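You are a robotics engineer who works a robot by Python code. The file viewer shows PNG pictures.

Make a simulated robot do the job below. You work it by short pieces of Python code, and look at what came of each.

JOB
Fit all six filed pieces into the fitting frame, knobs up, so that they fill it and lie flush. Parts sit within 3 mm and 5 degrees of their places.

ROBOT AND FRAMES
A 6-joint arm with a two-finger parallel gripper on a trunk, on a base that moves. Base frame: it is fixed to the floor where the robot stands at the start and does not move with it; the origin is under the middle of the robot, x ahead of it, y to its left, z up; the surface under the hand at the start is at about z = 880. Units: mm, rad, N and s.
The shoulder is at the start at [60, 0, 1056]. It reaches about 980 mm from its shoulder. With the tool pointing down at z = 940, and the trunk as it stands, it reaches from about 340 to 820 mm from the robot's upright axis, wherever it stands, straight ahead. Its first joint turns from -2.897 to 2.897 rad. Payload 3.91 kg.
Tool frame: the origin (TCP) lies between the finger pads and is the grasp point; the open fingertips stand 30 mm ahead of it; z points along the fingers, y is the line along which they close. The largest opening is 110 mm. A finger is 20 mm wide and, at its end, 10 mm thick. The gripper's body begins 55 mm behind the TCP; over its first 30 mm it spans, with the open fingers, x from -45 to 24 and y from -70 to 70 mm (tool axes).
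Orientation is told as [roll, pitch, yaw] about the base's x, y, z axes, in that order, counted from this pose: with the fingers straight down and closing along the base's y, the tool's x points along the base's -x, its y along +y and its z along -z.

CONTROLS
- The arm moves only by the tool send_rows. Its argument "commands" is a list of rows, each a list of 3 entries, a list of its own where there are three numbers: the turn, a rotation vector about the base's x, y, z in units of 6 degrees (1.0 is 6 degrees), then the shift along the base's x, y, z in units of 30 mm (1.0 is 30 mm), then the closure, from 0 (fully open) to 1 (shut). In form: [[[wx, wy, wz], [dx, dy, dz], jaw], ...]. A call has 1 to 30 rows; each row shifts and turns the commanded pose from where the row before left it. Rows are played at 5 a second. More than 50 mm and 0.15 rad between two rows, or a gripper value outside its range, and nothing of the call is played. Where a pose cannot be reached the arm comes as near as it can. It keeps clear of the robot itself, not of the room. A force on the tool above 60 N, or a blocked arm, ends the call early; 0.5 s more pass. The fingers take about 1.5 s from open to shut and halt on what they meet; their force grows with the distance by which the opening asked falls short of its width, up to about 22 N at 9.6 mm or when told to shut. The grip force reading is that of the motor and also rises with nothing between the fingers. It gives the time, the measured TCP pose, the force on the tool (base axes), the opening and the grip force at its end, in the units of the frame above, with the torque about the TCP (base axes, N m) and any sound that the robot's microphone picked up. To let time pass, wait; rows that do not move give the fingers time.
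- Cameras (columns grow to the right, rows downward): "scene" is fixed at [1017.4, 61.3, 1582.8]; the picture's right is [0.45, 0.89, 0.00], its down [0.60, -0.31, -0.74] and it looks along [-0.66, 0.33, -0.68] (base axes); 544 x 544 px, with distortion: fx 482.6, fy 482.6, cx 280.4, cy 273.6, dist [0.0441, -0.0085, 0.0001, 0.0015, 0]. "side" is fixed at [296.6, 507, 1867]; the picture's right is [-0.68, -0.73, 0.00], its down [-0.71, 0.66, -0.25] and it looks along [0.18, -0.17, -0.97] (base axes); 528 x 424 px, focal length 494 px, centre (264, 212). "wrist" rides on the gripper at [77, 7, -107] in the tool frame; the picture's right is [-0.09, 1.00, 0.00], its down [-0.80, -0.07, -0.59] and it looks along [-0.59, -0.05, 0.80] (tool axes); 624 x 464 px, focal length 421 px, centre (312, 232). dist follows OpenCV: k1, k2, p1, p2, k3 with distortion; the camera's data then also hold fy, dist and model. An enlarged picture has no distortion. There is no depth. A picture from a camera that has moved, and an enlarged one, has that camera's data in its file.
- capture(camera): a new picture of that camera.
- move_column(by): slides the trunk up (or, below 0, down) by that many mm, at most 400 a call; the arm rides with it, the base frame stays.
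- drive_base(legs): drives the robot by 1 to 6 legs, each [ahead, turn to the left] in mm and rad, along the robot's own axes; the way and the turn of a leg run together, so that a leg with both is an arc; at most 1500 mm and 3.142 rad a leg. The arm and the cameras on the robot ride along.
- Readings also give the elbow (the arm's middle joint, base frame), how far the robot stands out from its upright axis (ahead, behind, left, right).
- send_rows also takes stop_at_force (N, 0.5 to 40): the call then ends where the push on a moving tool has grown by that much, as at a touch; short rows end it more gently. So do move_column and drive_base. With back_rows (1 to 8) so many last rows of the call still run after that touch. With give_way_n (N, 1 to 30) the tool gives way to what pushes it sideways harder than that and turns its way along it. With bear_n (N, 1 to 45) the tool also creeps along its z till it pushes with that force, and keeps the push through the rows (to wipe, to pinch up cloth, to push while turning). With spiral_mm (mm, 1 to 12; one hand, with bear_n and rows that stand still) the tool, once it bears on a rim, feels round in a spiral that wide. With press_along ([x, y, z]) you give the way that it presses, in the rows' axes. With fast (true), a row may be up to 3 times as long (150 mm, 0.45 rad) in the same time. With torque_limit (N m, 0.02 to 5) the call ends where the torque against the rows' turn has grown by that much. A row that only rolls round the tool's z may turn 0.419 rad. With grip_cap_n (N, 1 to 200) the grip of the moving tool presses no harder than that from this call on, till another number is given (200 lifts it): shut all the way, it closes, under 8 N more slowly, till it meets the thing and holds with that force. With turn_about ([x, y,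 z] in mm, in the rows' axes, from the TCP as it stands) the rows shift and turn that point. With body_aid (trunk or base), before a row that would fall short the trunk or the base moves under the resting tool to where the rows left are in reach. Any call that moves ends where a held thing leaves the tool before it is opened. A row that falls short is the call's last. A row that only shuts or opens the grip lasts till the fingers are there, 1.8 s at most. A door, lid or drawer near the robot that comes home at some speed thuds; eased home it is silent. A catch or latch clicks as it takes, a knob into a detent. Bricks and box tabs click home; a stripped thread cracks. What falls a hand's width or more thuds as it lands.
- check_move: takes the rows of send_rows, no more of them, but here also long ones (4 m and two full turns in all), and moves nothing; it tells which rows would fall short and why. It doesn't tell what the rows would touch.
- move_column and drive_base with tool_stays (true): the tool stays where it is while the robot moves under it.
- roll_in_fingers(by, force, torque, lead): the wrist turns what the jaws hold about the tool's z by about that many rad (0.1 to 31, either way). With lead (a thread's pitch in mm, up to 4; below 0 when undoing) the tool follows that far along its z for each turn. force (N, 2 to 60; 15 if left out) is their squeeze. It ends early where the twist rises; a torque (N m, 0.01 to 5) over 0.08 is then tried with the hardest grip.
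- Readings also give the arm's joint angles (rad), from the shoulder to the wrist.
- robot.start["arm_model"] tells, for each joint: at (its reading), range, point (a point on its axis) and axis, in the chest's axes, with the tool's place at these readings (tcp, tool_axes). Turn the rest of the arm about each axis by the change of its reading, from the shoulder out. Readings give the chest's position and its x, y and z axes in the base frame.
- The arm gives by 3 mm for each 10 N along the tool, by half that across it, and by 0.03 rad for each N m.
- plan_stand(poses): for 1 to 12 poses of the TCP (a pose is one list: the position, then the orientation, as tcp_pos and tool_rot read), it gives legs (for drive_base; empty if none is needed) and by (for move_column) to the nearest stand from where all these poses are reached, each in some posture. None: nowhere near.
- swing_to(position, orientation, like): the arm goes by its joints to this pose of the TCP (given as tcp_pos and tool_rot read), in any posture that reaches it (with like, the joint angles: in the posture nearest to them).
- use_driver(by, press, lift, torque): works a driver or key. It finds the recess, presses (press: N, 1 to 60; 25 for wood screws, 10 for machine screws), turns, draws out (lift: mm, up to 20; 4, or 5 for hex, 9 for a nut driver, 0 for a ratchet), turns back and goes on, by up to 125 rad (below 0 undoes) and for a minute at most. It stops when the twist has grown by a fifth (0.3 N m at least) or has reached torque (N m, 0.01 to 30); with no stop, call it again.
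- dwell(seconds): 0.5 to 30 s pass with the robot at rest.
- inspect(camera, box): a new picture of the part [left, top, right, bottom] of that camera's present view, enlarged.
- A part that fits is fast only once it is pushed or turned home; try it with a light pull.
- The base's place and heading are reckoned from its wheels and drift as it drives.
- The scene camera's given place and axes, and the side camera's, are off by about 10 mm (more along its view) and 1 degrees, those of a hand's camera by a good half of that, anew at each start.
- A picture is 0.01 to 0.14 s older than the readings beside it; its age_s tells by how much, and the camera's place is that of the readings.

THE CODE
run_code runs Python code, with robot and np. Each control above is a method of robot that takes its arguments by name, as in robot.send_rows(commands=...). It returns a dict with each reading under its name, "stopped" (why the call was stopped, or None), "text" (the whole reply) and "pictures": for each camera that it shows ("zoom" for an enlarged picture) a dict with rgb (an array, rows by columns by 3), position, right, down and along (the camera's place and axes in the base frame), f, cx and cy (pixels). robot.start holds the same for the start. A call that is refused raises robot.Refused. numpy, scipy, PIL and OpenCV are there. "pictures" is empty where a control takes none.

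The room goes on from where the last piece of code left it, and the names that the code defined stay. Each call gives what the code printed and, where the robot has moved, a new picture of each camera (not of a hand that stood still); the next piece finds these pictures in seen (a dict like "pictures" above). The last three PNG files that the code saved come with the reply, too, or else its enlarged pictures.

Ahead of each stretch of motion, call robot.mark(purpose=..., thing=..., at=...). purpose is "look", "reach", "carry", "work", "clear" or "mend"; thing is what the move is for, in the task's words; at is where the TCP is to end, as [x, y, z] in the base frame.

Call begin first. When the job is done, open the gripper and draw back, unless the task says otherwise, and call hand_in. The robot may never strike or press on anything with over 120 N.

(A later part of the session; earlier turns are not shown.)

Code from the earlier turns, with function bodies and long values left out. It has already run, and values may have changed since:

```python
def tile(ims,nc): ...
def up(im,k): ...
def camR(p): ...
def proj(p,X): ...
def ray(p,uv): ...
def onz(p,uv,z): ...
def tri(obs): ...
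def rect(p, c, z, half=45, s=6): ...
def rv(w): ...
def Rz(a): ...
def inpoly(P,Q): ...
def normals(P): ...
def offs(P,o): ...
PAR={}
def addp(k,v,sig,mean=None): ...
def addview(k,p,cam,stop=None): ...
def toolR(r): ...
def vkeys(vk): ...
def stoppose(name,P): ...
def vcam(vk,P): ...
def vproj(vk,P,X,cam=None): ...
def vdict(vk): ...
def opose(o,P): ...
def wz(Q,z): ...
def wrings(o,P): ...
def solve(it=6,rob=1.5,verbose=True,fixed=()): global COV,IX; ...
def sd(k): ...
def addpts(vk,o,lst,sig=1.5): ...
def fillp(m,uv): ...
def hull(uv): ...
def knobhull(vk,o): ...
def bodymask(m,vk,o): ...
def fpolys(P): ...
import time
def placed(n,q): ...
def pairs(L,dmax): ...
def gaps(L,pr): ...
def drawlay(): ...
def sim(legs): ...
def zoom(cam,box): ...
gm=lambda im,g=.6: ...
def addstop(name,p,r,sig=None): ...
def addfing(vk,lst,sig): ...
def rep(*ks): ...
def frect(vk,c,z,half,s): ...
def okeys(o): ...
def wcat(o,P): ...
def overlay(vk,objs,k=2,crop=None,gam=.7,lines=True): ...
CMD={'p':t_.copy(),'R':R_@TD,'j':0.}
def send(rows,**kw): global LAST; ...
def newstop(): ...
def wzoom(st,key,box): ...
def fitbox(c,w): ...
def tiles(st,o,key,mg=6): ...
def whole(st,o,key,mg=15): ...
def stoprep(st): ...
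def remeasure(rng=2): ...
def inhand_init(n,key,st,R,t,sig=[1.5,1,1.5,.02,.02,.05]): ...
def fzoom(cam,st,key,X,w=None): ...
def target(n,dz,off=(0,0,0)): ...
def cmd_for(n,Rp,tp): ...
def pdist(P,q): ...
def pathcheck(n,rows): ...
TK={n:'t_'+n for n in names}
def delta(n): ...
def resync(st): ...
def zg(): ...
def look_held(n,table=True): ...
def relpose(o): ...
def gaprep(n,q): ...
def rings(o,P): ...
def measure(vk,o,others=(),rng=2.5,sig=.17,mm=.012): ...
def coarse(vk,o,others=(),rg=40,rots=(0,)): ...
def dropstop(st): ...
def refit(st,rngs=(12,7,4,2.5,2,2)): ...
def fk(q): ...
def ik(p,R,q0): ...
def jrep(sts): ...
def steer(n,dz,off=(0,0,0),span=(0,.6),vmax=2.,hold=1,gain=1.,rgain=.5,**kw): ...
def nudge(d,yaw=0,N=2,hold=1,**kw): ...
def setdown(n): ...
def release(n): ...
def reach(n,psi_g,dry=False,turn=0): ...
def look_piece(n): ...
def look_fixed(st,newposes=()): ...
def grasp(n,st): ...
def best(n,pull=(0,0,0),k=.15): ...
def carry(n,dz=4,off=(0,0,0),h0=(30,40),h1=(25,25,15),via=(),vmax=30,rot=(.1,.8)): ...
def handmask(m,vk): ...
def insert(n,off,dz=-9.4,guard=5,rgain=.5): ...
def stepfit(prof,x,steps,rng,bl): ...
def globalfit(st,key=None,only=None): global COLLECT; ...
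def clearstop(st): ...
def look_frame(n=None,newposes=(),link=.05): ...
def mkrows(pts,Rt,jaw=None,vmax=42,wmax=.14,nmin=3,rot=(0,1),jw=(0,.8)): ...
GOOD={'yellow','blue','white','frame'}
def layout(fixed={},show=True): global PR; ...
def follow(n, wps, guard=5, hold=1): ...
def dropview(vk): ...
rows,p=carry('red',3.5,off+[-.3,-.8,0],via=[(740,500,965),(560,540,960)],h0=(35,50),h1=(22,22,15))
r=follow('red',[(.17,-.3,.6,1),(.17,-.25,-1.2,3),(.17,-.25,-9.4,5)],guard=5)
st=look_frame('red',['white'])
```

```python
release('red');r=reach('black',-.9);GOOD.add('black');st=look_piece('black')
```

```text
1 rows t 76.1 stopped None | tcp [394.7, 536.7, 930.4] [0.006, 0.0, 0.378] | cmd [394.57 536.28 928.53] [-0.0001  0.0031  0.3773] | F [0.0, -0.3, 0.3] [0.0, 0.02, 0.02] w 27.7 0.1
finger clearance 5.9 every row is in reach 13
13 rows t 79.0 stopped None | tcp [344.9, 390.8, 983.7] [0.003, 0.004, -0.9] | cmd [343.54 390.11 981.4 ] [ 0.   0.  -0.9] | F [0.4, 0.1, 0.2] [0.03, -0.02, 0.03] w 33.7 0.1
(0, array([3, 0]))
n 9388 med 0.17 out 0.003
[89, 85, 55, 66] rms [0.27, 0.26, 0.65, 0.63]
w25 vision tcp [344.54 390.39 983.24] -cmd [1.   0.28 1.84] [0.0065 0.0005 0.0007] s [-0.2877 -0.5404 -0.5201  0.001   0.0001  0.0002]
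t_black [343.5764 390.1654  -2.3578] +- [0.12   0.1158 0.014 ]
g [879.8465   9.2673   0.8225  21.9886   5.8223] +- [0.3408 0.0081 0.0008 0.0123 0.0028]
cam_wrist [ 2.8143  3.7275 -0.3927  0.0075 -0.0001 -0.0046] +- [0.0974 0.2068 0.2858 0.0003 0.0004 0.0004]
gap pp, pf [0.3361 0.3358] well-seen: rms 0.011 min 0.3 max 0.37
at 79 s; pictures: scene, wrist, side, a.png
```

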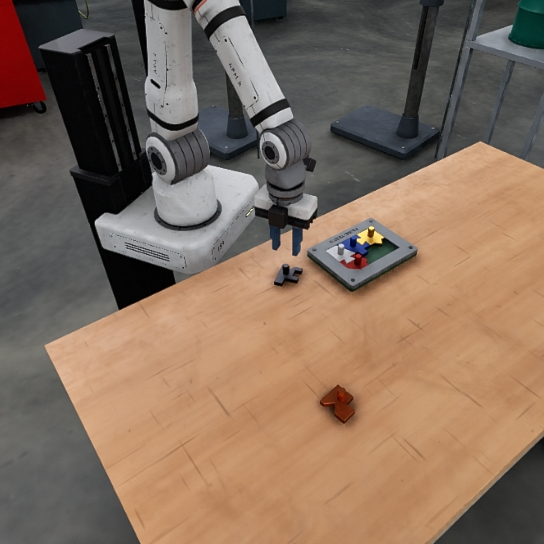

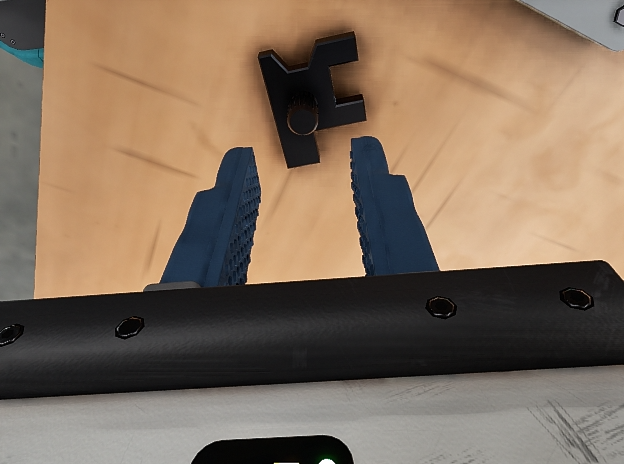

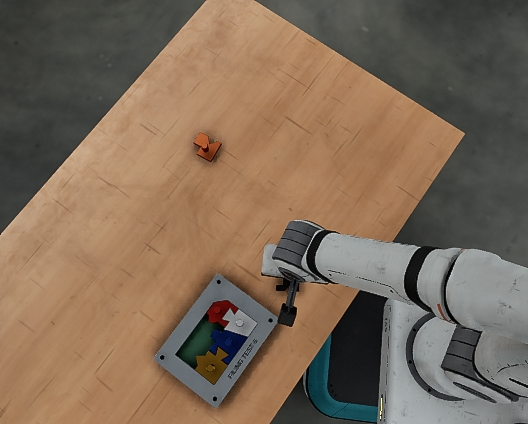

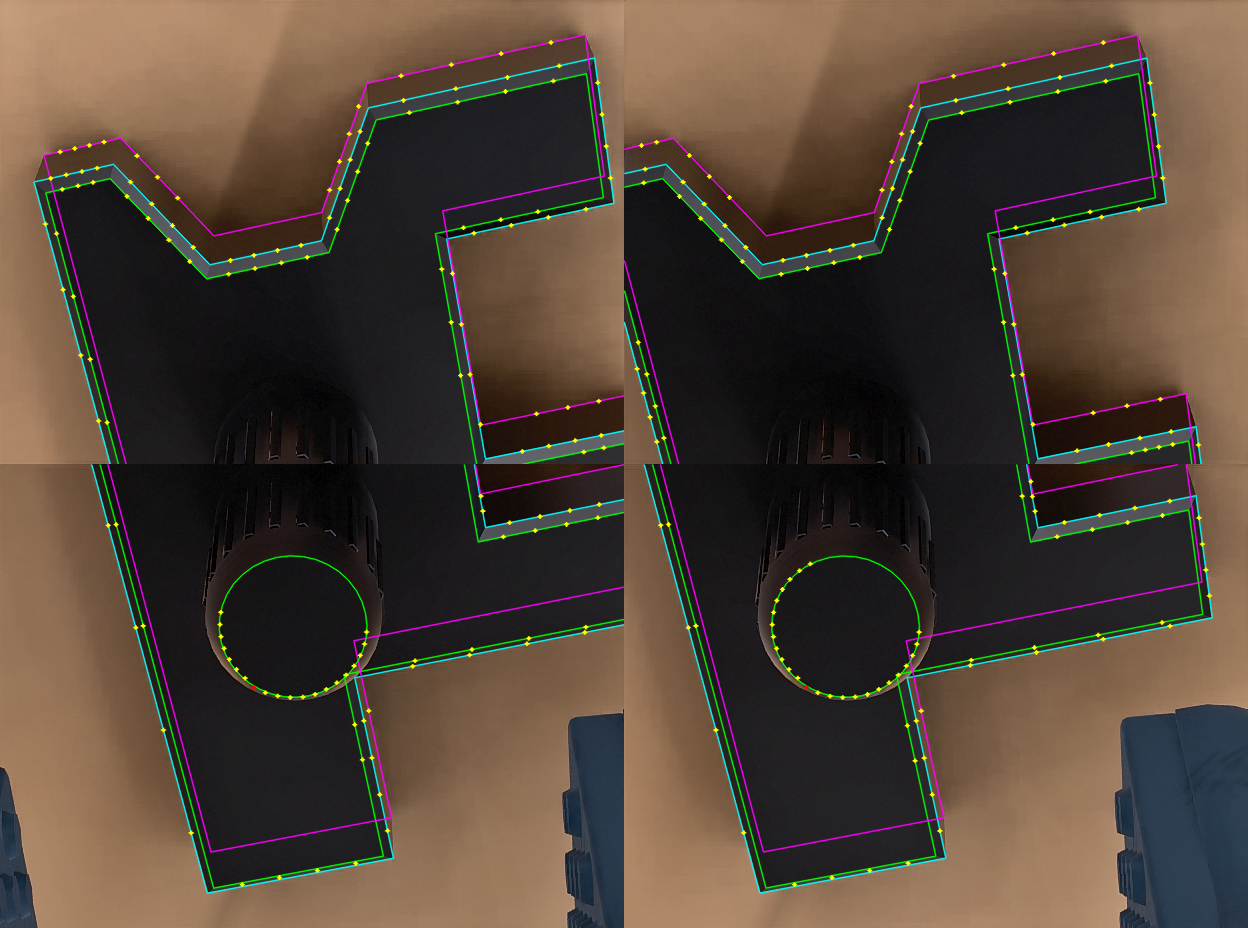

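```python
look_fixed(st,['white'])
def grasp(n,st):
    g=np.r_[PAR[TK[n]][:2],zg()];R,t=stoppose(st,PAR);p=g-np.array([.4,.4,.3])*(t-CMD['p']);print('shift',p-CMD['p'])
    rows=mkrows([p+[0,0,36],p],CMD['R'],vmax=15)+[[[0,0,0],[0,0,0],CMD['j']],[[0,0,0],[0,0,0],1.]]
    return send(rows)
r=grasp('black',st);st=look_held('black');off=best('black')
rows,p=carry('black',3,off+[-.3,-.9,0],h0=(55,70),h1=(45,42,38,25),rot=(.06,.8))
print(np.c_[(CMD['p']+np.cumsum([np.array(b)*30 for a,b,c in rows],0)).round(),np.cumsum([a[2]*6 for a,b,c in rows]).round()].tolist())
```

```text
scene frame 49 0.13; scene yellow 57 0.13; scene blue 54 0.24; scene white 55 0.13; scene red 58 0.24; side frame 35 0.18; side yellow 19 0.24; side blue 63 0.1; side white 63 0.13; side red 65 0.44; side frame 30 0.15; side yellow 67 0.24; side blue 63 0.11; side white 46 0.13; side red 12 0.32; 
gap pp, pf [0.336  0.3343] well-seen: rms 0.011 min 0.3 max 0.36
yellow off nominal [-0.2717  0.4009  0.0004]
blue off nominal [-0.214   0.0145  0.0002]
white off nominal [ 0.2538 -0.1991 -0.0014]
red off nominal [-0.0498 -0.399   0.0015]
shift [ -0.3742  -0.0396 -60.545 ]
8 rows t 81.3 stopped None | tcp [344.4, 390.0, 921.3] [0.001, 0.002, -0.896] | cmd [343.17 390.07 920.86] [ 0.   0.  -0.9] | F [-0.3, -0.3, -0.1] [0.0, -0.03, -0.01] w 13.4 21.7
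(np.float64(6.938893903907228e-18), array([8, 3]))
n 10380 med 0.17 out 0.004
[85, 74, 20, 39, 33] rms [0.22, 0.25, 0.27, 0.28, 0.21]
w26 vision tcp [343.45 390.57 922.12] -cmd [0.28 0.51 1.26] [0.0042 0.0012 0.004 ] s [-1.1695 -0.1607  0.4766 -0.      0.0002  0.    ]
h_blackw26 [  0.6833  -0.0861 -42.2157  -0.0022  -0.0052  -1.4628] +- [0.1006 0.0801 0.3273 0.0008 0.0005 0.0133]
g [879.8384   9.2638   0.8224  21.9857   5.8227] +- [0.3328 0.0078 0.0008 0.0119 0.0027]
cam_wrist [ 2.7604  3.7412 -0.3876  0.0075 -0.0001 -0.0046] +- [0.0954 0.2025 0.2785 0.0003 0.0004 0.0004]
piece [343.7589 390.165  879.9006] [ 0.001  -0.0006 -2.3588] was [343.6408 390.1853  -2.3572]
best offset [0.0747 0.0328 0.0032] min gap 0.17
least clearance to knobs 12.4
28 rows; top 984.0 every row is in reach
[[343.0, 390.0, 922.0, 0.0], [343.0, 390.0, 924.0, 0.0], [343.0, 390.0, 928.0, 3.0], [343.0, 390.0, 933.0, 10.0], [343.0, 391.0, 940.0, 18.0], [344.0, 394.0, 949.0, 26.0], [345.0, 399.0, 957.0, 34.0], [347.0, 408.0, 965.0, 41.0], [350.0, 419.0, 970.0, 49.0], [353.0, 432.0, 974.0, 57.0], [356.0, 444.0, 977.0, 65.0], [359.0, 457.0, 980.0, 73.0], [362.0, 470.0, 981.0, 80.0], [365.0, 482.0, 982.0, 88.0], [368.0, 495.0, 983.0, 96.0], [371.0, 508.0, 983.0, 104.0], [374.0, 521.0, 984.0, 112.0], [377.0, 534.0, 983.0, 120.0], [379.0, 547.0, 982.0, 127.0], [382.0, 560.0, 981.0, 135.0], [385.0, 571.0, 977.0, 142.0], [387.0, 577.0, 970.0, 146.0], [387.0, 579.0, 962.0, 146.0], [387.0, 579.0, 955.0, 146.0], [387.0, 579.0, 949.0, 146.0], [387.0, 579.0, 945.0, 146.0], [387.0, 579.0, 943.0, 146.0], [387.0, 579.0, 942.0, 146.0]]
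at 81 s; pictures: scene, wrist, side, b.png, a.png
```

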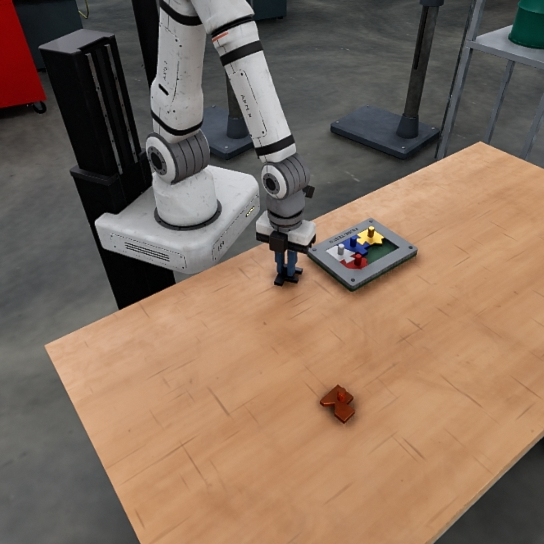

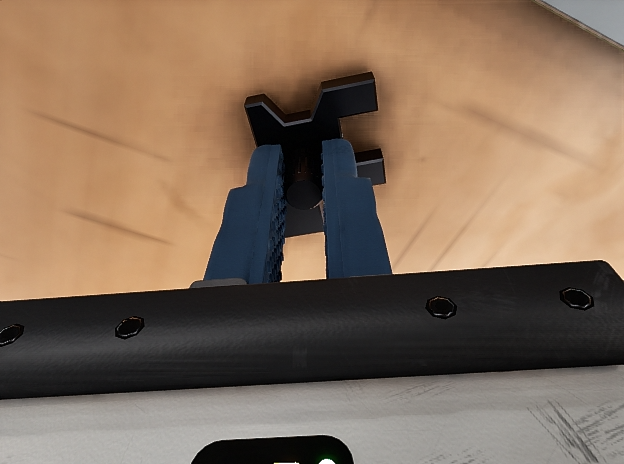

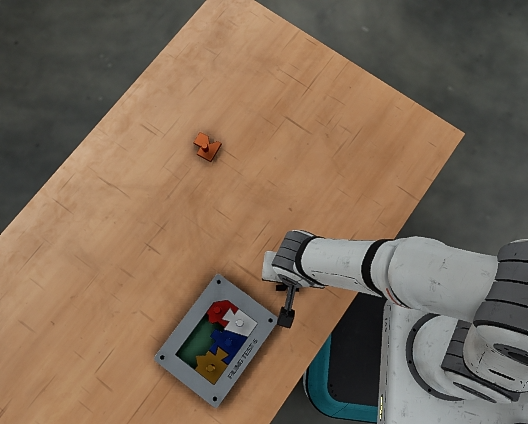

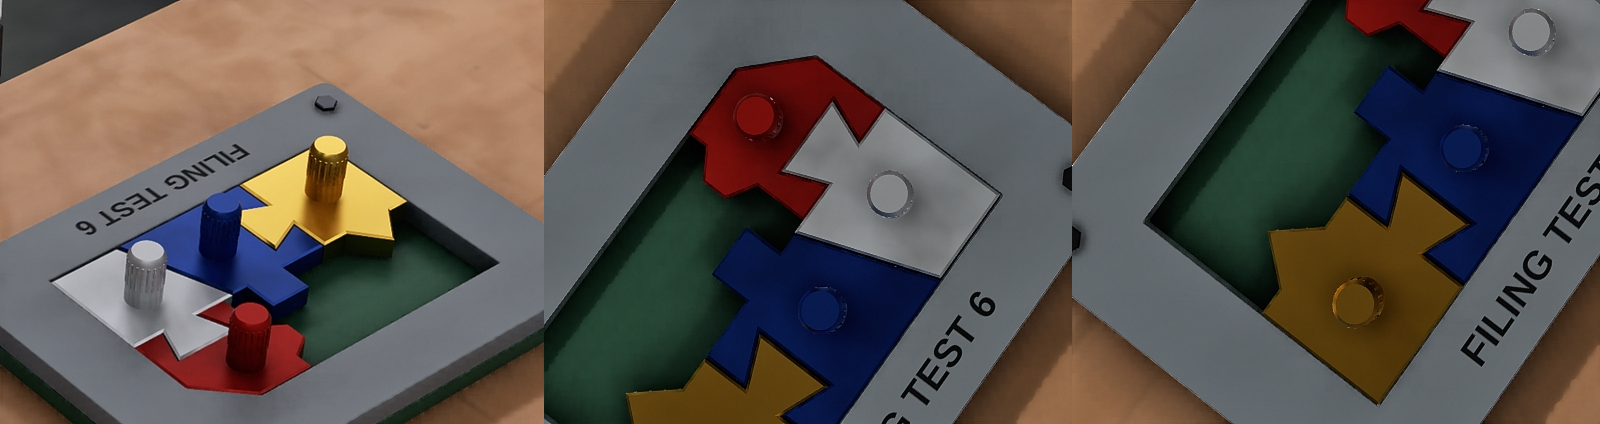

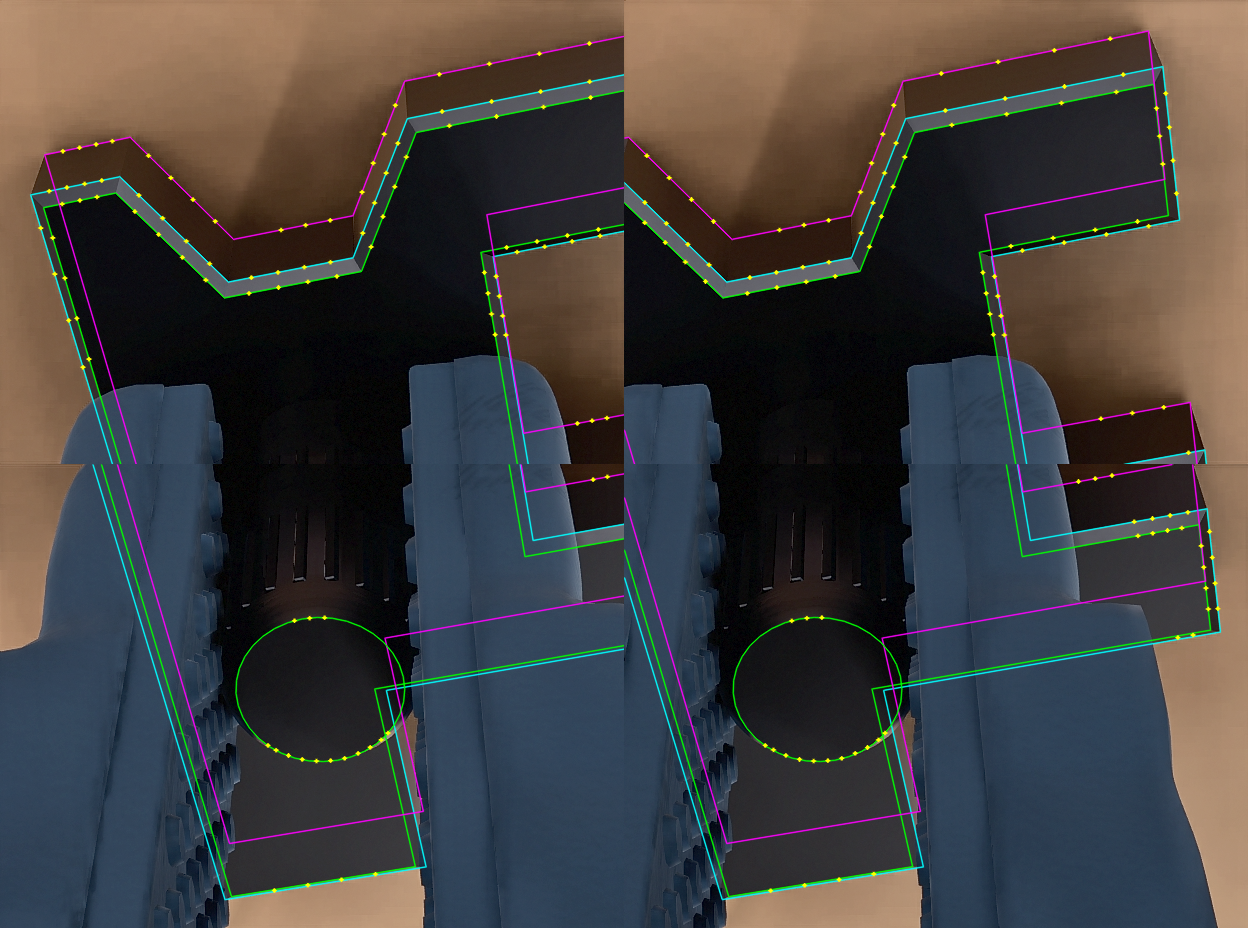

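```python
robot.mark(purpose='carry',thing='black filed piece',at=[float(x) for x in p-[0,0,12]])
r=send(rows+[[[0,0,0],[0,0,0],1.]])
if not r['stopped']:
    t0=time.time();st=look_frame('black');jrep([st]);off=best('black');print(time.time()-t0)
```

```text
29 rows t 87.2 stopped None | tcp [387.8, 579.4, 943.4] [0.001, 0.004, 1.651] | cmd [386.91 578.91 942.05] [0.0022 0.0052 1.6472] | F [-0.6, -0.8, -1.8] [0.03, 0.02, 0.0] w 13.3 21.9
held moved 0.0 [0 0]
global s_w27 [-0.6037  0.2032 -0.1735  0.0001  0.0024  0.    ] 13.84
  frame wrist 41 0.58 0.02;  frame scene 41 0.12 0.0;  yellow wrist 126 0.14 0.0;  yellow scene 8 0.26 0.0;  blue wrist 116 0.25 0.03;  blue scene 42 0.13 0.12;  white wrist 67 0.05 0.0;  white scene 54 0.13 0.0;  red wrist 121 0.18 0.0;  red scene 34 0.19 0.03;  black wrist 128 0.21 0.0;  black scene 18 0.23 0.0;
w27 vision tcp [387.41 579.35 942.66] -cmd [0.5  0.44 0.6 ] [0.0002 0.0001 0.0039] s [-0.5818  0.1643 -0.1685  0.0008  0.0012 -0.0002]
gap pp, pf [0.334  0.3521] well-seen: rms 0.01 min 0.31 max 0.38
yellow off nominal [-0.2581  0.4118  0.0004]
blue off nominal [-0.201   0.0222  0.0001]
white off nominal [ 0.2294 -0.2434 -0.0006]
red off nominal [-0.1047 -0.387  -0.0007]
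in hand [  0.6536  -0.0646 -42.1633  -0.002   -0.0053  -1.462 ]
black HELD off nominal [ 0.2957 -0.4744  0.0062] dz 3.69 tilt [0.0004 0.0002]
gaps {('red', 5): [0.03, 0.16], ('red', 4): [-0.22, -0.14], ('red', 3): [0.21, 0.26], ('red', 2): [0.73, 0.79], ('red', 1): [0.3, 0.35], ('white', 6): [0.51, 0.54], ('blue', 10): [0.76, 0.81], ('blue', 9): [-0.34, -0.26], ('blue', 8): [0.8, 0.92], ('blue', 7): [0.94, 1.03], ('blue', 6): [0.93, 0.96], ('frame', 0): [0.27, -0.1]}
change in hand [-0.0194  0.0041  0.0213  0.0002 -0.0002 -0.0002]
w27 cmd [-0.0195  0.4205  2.0209 -0.0045  0.7051 -0.9326] vis-cmd (mrad) [ 0.1  0.1 -2.5  0.3  2.2 -4.2] read-cmd [-1.5 -1.5 -2.9  1.5  3.9 -2.4]
best offset [0.0882 0.0784 0.0025] min gap 0.21
32.80272173881531
at 87 s; pictures: scene, wrist, side, a.png, b.png
```

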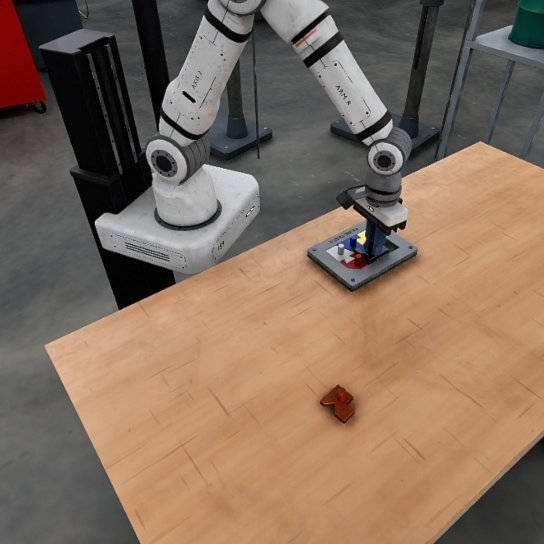

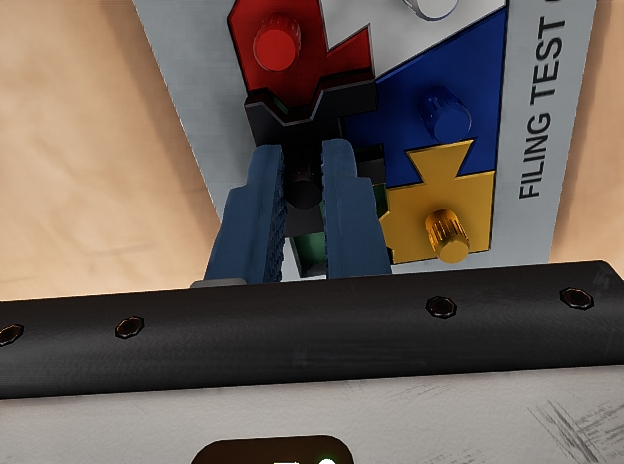

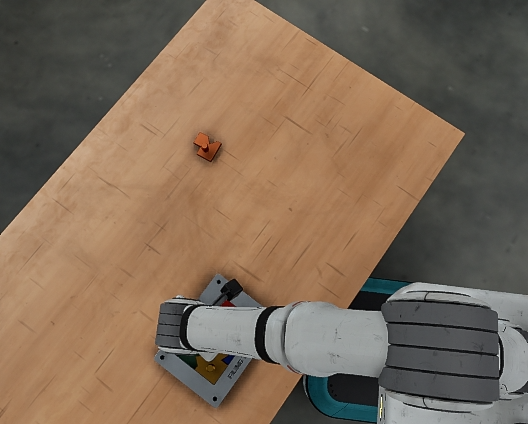

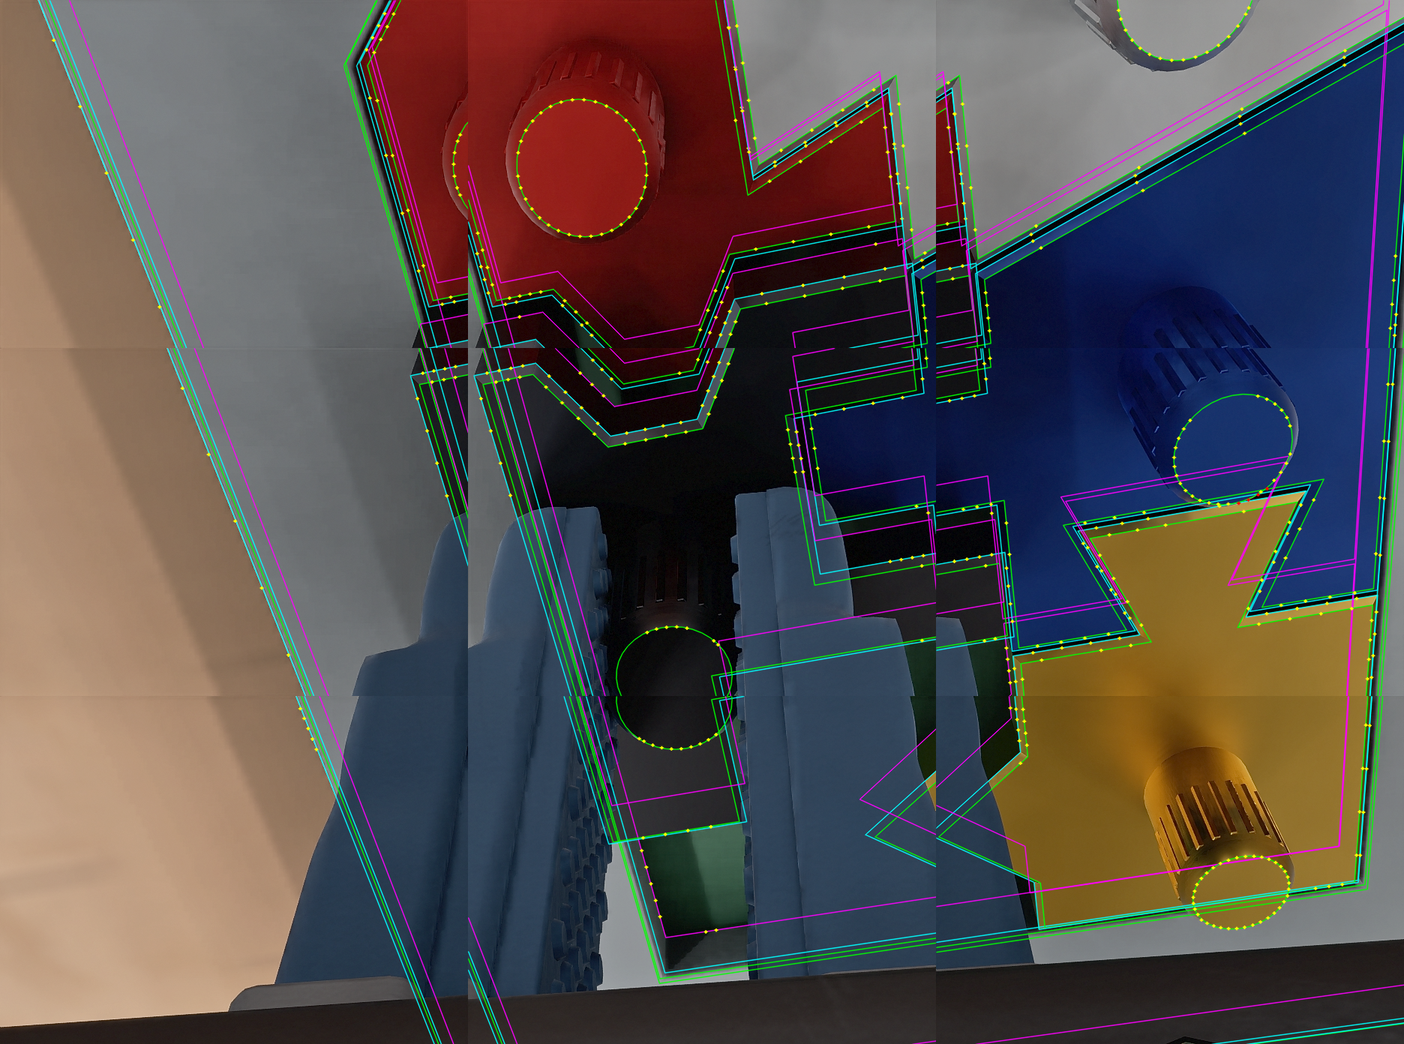

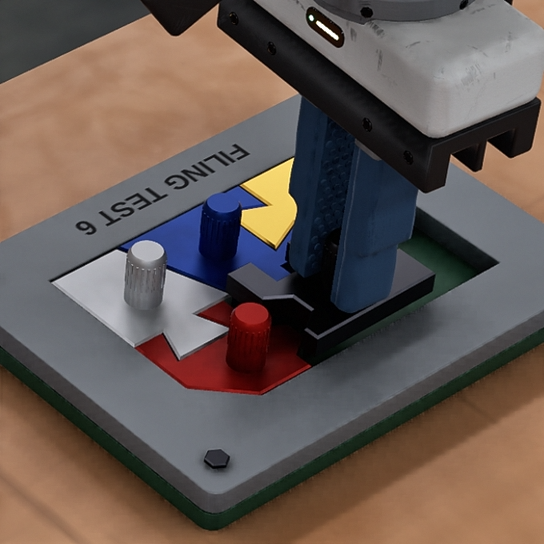

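```python
r=steer('black',1.0,(.12,-.15,0),span=(0,1),rgain=.4,stop_at_force=5);st=look_frame('black');jrep([st]);off=best('black')
```

```text
move [-0.2374  0.2941 -2.6897] [-0.0002 -0.0001 -0.0025]
3 rows t 88.2 stopped None | tcp [386.6, 579.5, 939.4] [0.001, 0.004, 1.651] | cmd [386.67 579.2  939.36] [0.0021 0.0053 1.6447] | F [0.9, -0.5, -1.9] [0.0, 0.01, 0.01] w 13.3 22.5
held moved 0.0 [0 0]
global s_w28 [ 0.112  -0.17    0.1822 -0.0001  0.0011  0.0007] 14.22
  frame wrist 42 0.41 0.02;  frame scene 41 0.14 0.0;  yellow wrist 122 0.11 0.0;  yellow scene 8 0.26 0.0;  blue wrist 117 0.27 0.01;  blue scene 42 0.13 0.12;  white wrist 68 0.03 0.0;  white scene 54 0.13 0.0;  red wrist 121 0.13 0.0;  red scene 29 0.24 0.03;  black wrist 122 0.25 0.0;  black scene 15 0.28 0.0;
w28 vision tcp [386.94 579.44 940.19] -cmd [0.27 0.24 0.83] [0.0002 0.0001 0.0064] s [ 0.1099 -0.1436  0.1848 -0.0003  0.0011  0.0008]
gap pp, pf [0.334  0.3546] well-seen: rms 0.01 min 0.32 max 0.38
yellow off nominal [-0.2541  0.4129  0.0004]
blue off nominal [-0.1991  0.0232  0.0001]
white off nominal [ 0.2316 -0.2446 -0.0006]
red off nominal [-0.1006 -0.3885 -0.0007]
in hand [  0.6278  -0.0535 -42.1469  -0.0015  -0.0052  -1.4611]
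black HELD off nominal [-0.1473 -0.3358  0.0064] dz 1.25 tilt [0.0002 0.0006]
gaps {('red', 5): [0.17, 0.3], ('red', 4): [0.23, 0.31], ('red', 3): [0.35, 0.4], ('red', 2): [0.43, 0.5], ('red', 1): [0.45, 0.5], ('white', 6): [0.07, 0.11], ('blue', 10): [0.31, 0.36], ('blue', 9): [-0.2, -0.12], ('blue', 8): [0.35, 0.48], ('blue', 7): [0.81, 0.9], ('blue', 6): [0.49, 0.53], ('frame', 0): [0.73, 0.35]}
change in hand [-0.0028  0.0036  0.0029  0.0002  0.0001  0.0001]
w28 cmd [-0.0204  0.4253  2.0225 -0.0048  0.6987 -0.929 ] vis-cmd (mrad) [ 0.1 -0.9 -1.6  0.4  2.4 -6.8] read-cmd [-2.6 -3.3 -1.5  1.8  3.3 -6. ]
best offset [0.091  0.0792 0.0025] min gap 0.21
at 88 s; pictures: scene, wrist, side, a.png, b.png
```

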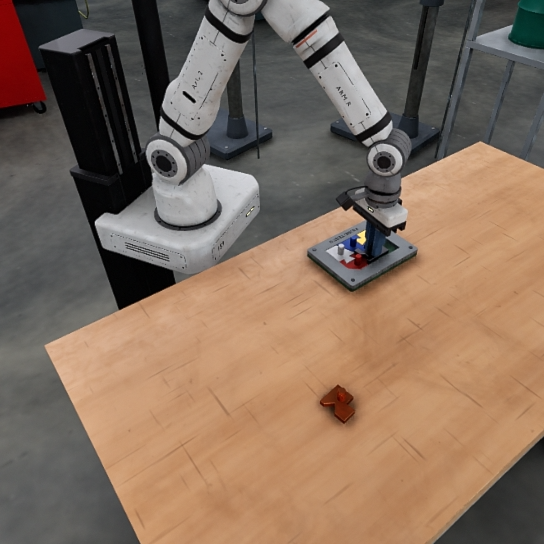

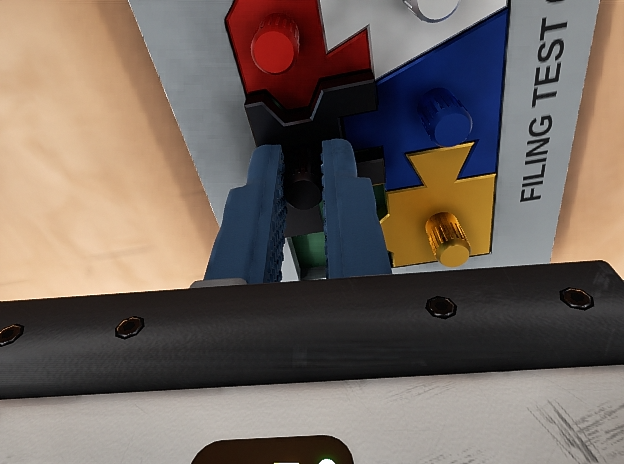

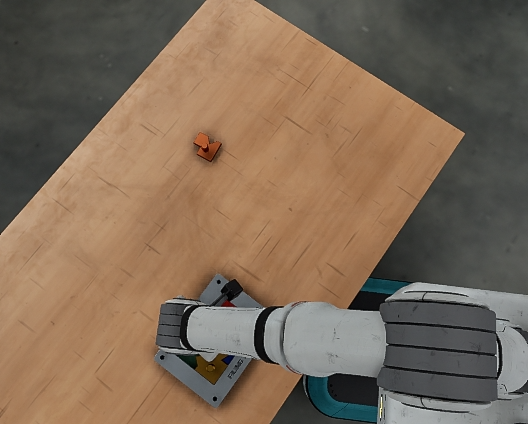

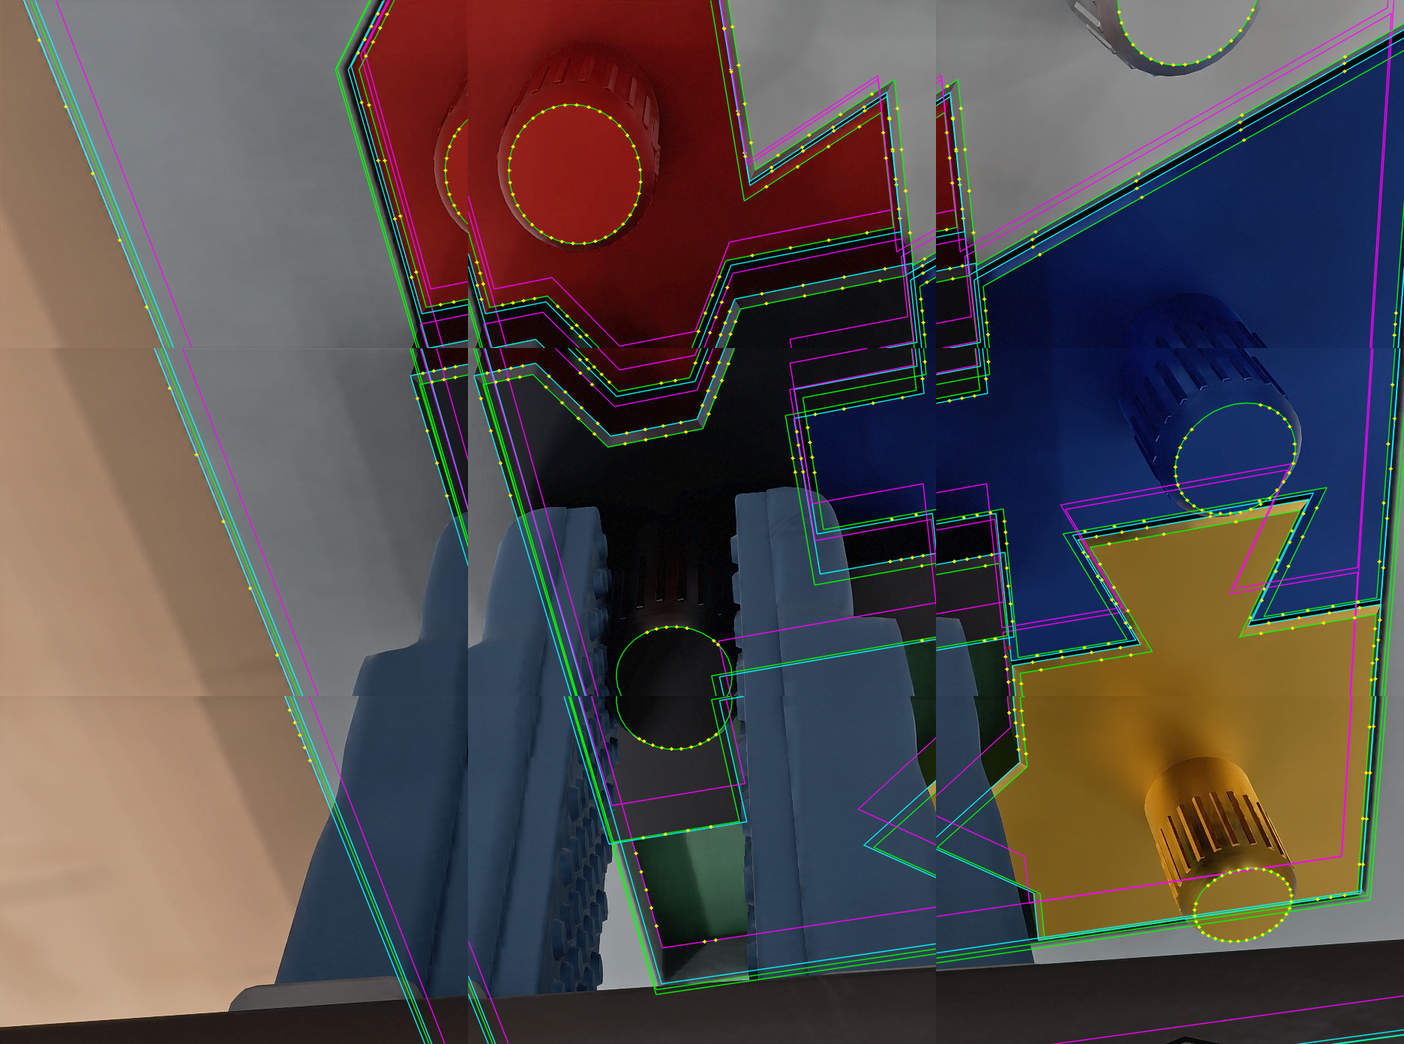

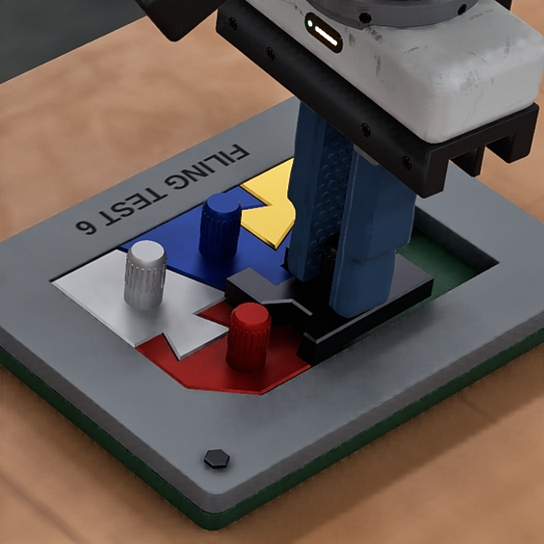

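```python
r=follow('black',[(.05,.03,.8,1),(.1,.08,-1.2,3),(.15,.0,-9.4,5)],guard=5);print(r['text']);st=look_frame('black',['white','blue','red']);jrep([st])
```

```text
10 rows t 90.4 stopped None | tcp [387.1, 580.0, 930.8] [0.001, 0.006, 1.651] | cmd [386.9  579.59 928.71] [0.0021 0.0053 1.6447] | F [-0.1, -1.5, -1.2] [0.02, 0.04, -0.04] w 13.3 22.5
time_s: 90.4
tcp_pos: [387.1, 580.0, 930.8]
tool_rot: [0.001, 0.006, 1.651]
contact_force: [-0.1, -1.5, -1.2]
wrist_torque: [0.02, 0.04, -0.04]
width: 13.3
grip_force: 22.5
joint angles: [-0.023, 0.442, 0.0, 2.025, -0.003, 0.681, -0.934]
elbow: [191.3, 406.8, 1400.3]
joints allow a turn about the tool's z of: [3.84, -2.094]
trunk travel left (down, up): [-481.0, 129.0]
robot x, y, heading: [-12.3, 236.2, 0.693]
stands out: [586.0, 260.0, 263.0, 263.0]
chest position: [-11.2, 238.3, 1055.6]
chest axes: [[0.7701, 0.638, -0.0002], [-0.638, 0.7701, 0.0], [0.0001, 0.0002, 1.0]]
held moved 0.0 [0 0]
global s_w29 [ 0.459   0.3345 -0.0206 -0.0003  0.0009 -0.0003] 14.39
  frame wrist 43 0.24 0.02;  frame scene 35 0.16 0.0;  yellow wrist 101 0.15 0.0;  yellow scene 7 0.26 0.0;  blue wrist 120 0.23 0.01;  blue scene 43 0.24 0.16;  white wrist 70 0.03 0.0;  white scene 55 0.13 0.0;  red wrist 93 0.14 0.0;  red scene 17 0.3 0.06;  black wrist 115 0.21 0.03;  black scene 10 0.32 0.2;
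w29 vision tcp [387.19 580.11 930.33] -cmd [0.29 0.52 1.62] [0.0001 0.0006 0.0061] s [ 0.4303  0.2971 -0.009  -0.      0.0009 -0.0003]
gap pp, pf [0.334  0.3545] well-seen: rms 0.01 min 0.32 max 0.38
yellow off nominal [-0.2527  0.4144  0.0004]
blue off nominal [-0.2019  0.0215  0.    ]
white off nominal [ 0.2326 -0.2456 -0.0006]
red off nominal [-0.0995 -0.3937 -0.001 ]
in hand [  0.6123  -0.068  -42.1278  -0.0014  -0.0049  -1.4603]
black HELD off nominal [0.2485 0.2834 0.006 ] dz -8.58 tilt [-0.0002  0.0013]
gaps {('red', 5): [0.79, 0.92], ('red', 4): [0.23, 0.31], ('red', 3): [0.97, 1.02], ('red', 2): [1.08, 1.15], ('red', 1): [1.07, 1.12], ('white', 6): [0.46, 0.49], ('blue', 10): [0.71, 0.77], ('blue', 9): [0.43, 0.51], ('blue', 8): [0.75, 0.88], ('blue', 7): [0.18, 0.26], ('blue', 6): [0.88, 0.92], ('frame', 0): [0.32, -0.04]}
change in hand [-0.0045 -0.0018  0.0138  0.0001  0.0002 -0.    ]
w29 cmd [-0.0207  0.4455  2.0273 -0.005   0.6737 -0.9285] vis-cmd (mrad) [-0.3 -1.8 -2.9  0.6  5.1 -6.3] read-cmd [-2.3 -3.5 -2.3  2.   7.3 -5.5]
at 90 s; pictures: scene, wrist, side, a.png, b.png
```

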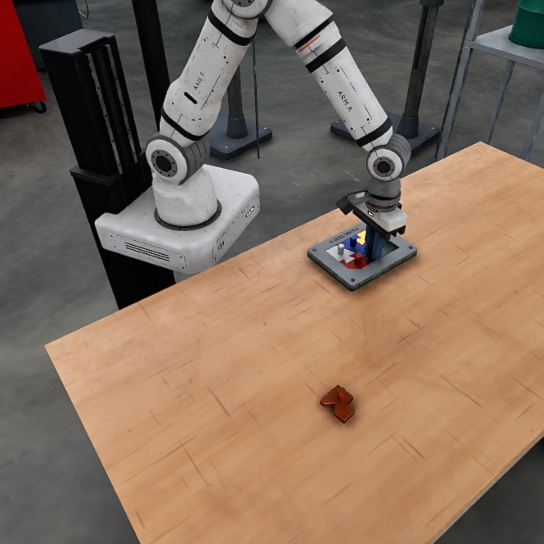

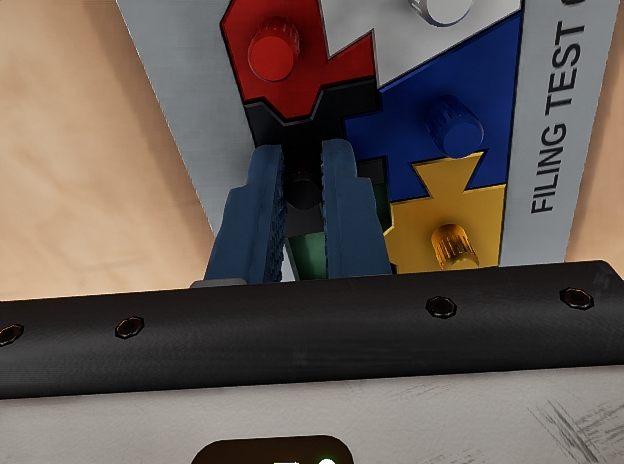

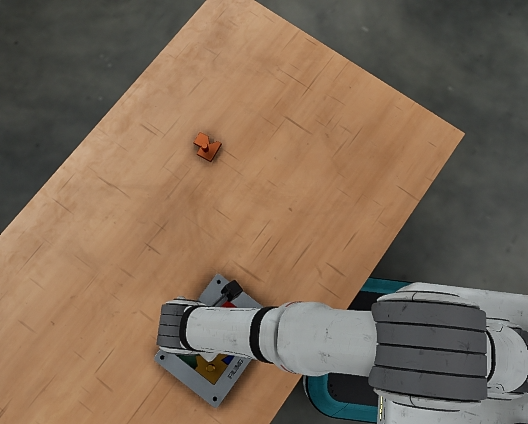

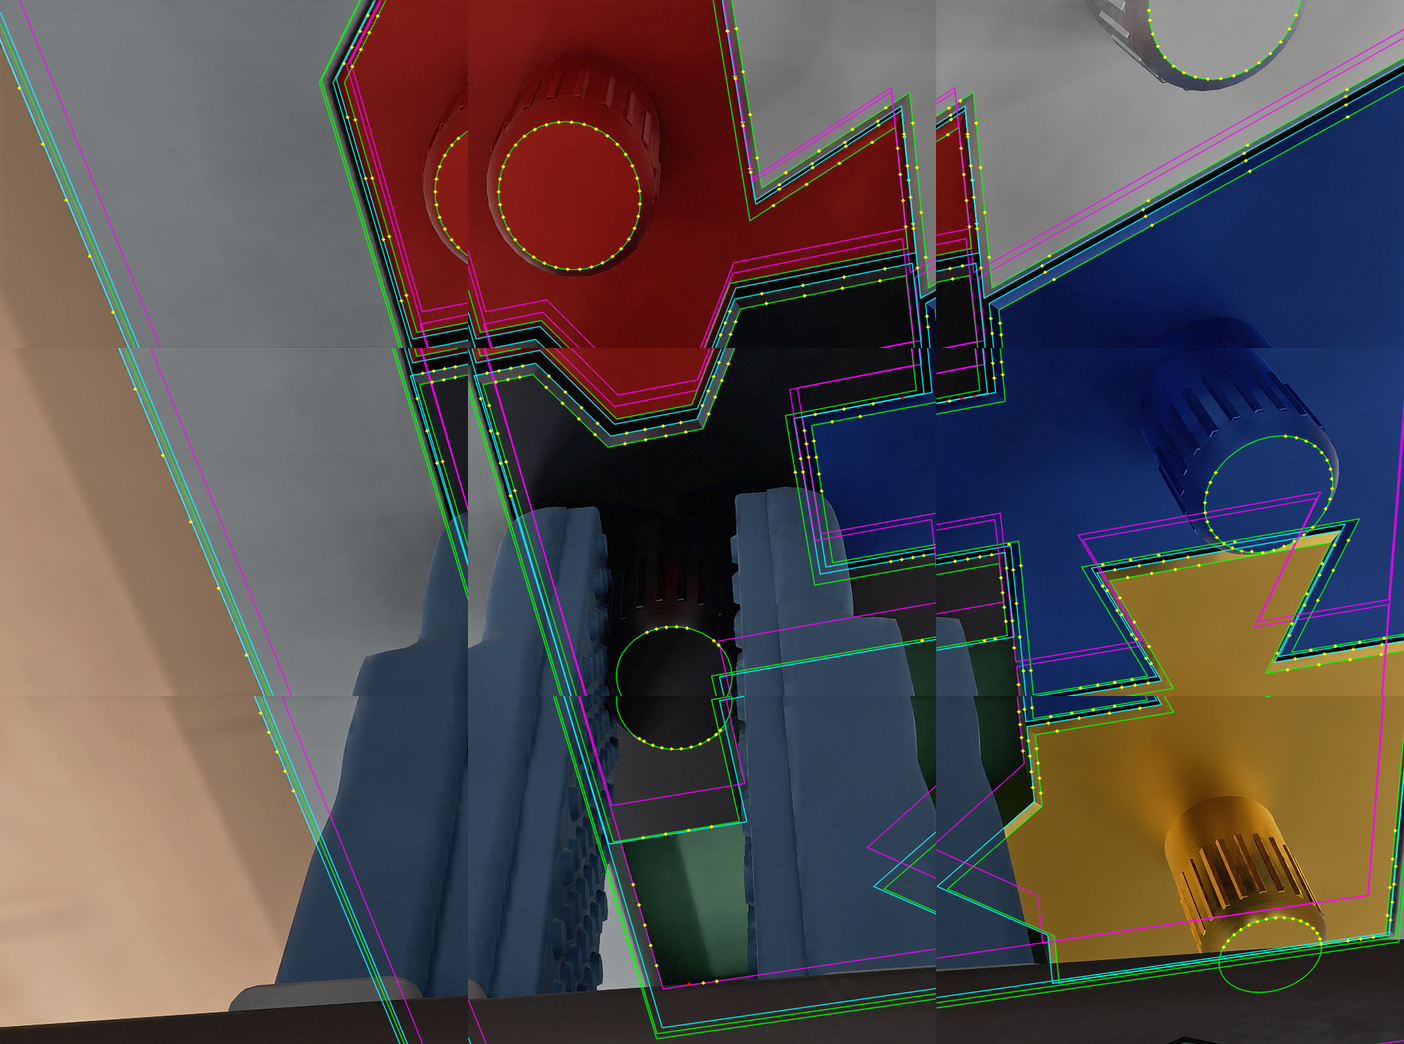

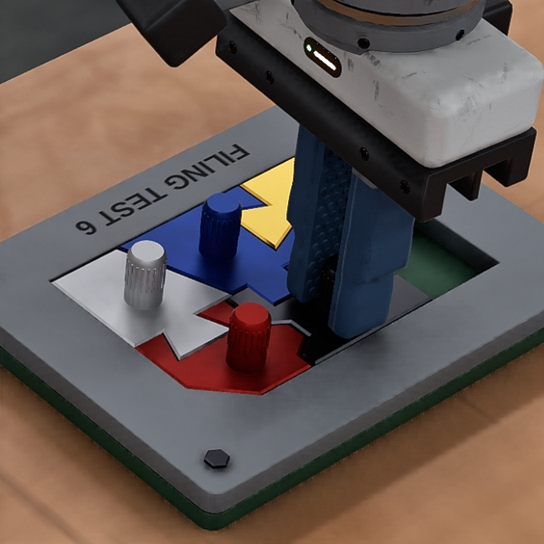

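```python
r=follow('black',[(.25,-.3,-8.8,2),(.25,-.3,-9.2,1)],guard=8)
release('black');r=reach('orange',1.7);GOOD.add('orange');st=look_piece('orange');look_fixed(st,['blue','red'])
```

```text
4 rows t 91.4 stopped None | tcp [387.1, 580.1, 930.3] [0.001, 0.004, 1.651] | cmd [387.01 579.01 928.09] [0.0021 0.0053 1.6447] | F [-0.6, -0.3, -1.3] [0.01, 0.01, -0.03] w 13.3 21.9
1 rows t 92.2 stopped None | tcp [387.4, 580.9, 929.3] [0.001, 0.004, 1.651] | cmd [387.01 579.01 928.09] [0.0021 0.0053 1.6447] | F [-0.2, 0.2, 0.6] [-0.03, 0.03, -0.01] w 28.3 0.1
finger clearance 6.4 every row is in reach 14
14 rows t 95.4 stopped None | tcp [659.9, 333.2, 983.5] [0.003, -0.006, 1.705] | cmd [659.04 332.84 981.4 ] [0.  0.  1.7] | F [0.7, -0.3, 1.0] [-0.03, 0.01, -0.02] w 34.4 0.1
(0, array([-1,  2]))
n 12915 med 0.16 out 0.005
[46, 49, 66, 64] rms [0.1, 0.14, 0.29, 0.27]
w30 vision tcp [660.1  332.63 982.51] -cmd [ 1.05 -0.22  1.11] [0.0043 0.0032 0.0047] s [-0.1819 -0.2089 -0.1137  0.     -0.0001  0.0002]
t_orange [659.067  332.8742   1.874 ] +- [0.1199 0.1198 0.017 ]
g [879.8495   9.2577   0.8218  21.9848   5.8214] +- [0.3196 0.0071 0.0007 0.0099 0.0024]
cam_wrist [ 2.7243  3.7165 -0.3623  0.0077 -0.0003 -0.0046] +- [0.0864 0.1938 0.2652 0.0003 0.0003 0.0004]
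gap pp, pf [0.3351 0.3565] well-seen: rms 0.01 min 0.32 max 0.38
scene frame 16 0.12; scene yellow 41 0.13; scene blue 4 0.75; scene white 5 2.15; scene red 12 0.73; scene black 3 0.61; side frame 35 0.18; side yellow 19 0.17; side blue 62 0.1; side white 63 0.13; side red 67 0.77; side black 61 0.56; side frame 30 0.11; side yellow 68 0.23; side blue 66 0.11; side white 46 0.15; side red 12 0.55; side black 60 0.62; 
gap pp, pf [0.3353 0.3549] well-seen: rms 0.01 min 0.32 max 0.38
yellow off nominal [-0.258   0.4167  0.0005]
blue off nominal [-0.2308  0.027  -0.0008]
white off nominal [ 0.2342 -0.2412 -0.0007]
red off nominal [ 0.0862 -0.3968  0.0044]
black off nominal [0.5889 0.3087 0.0015]
at 95 s; pictures: scene, wrist, side, a.png, b.png
```

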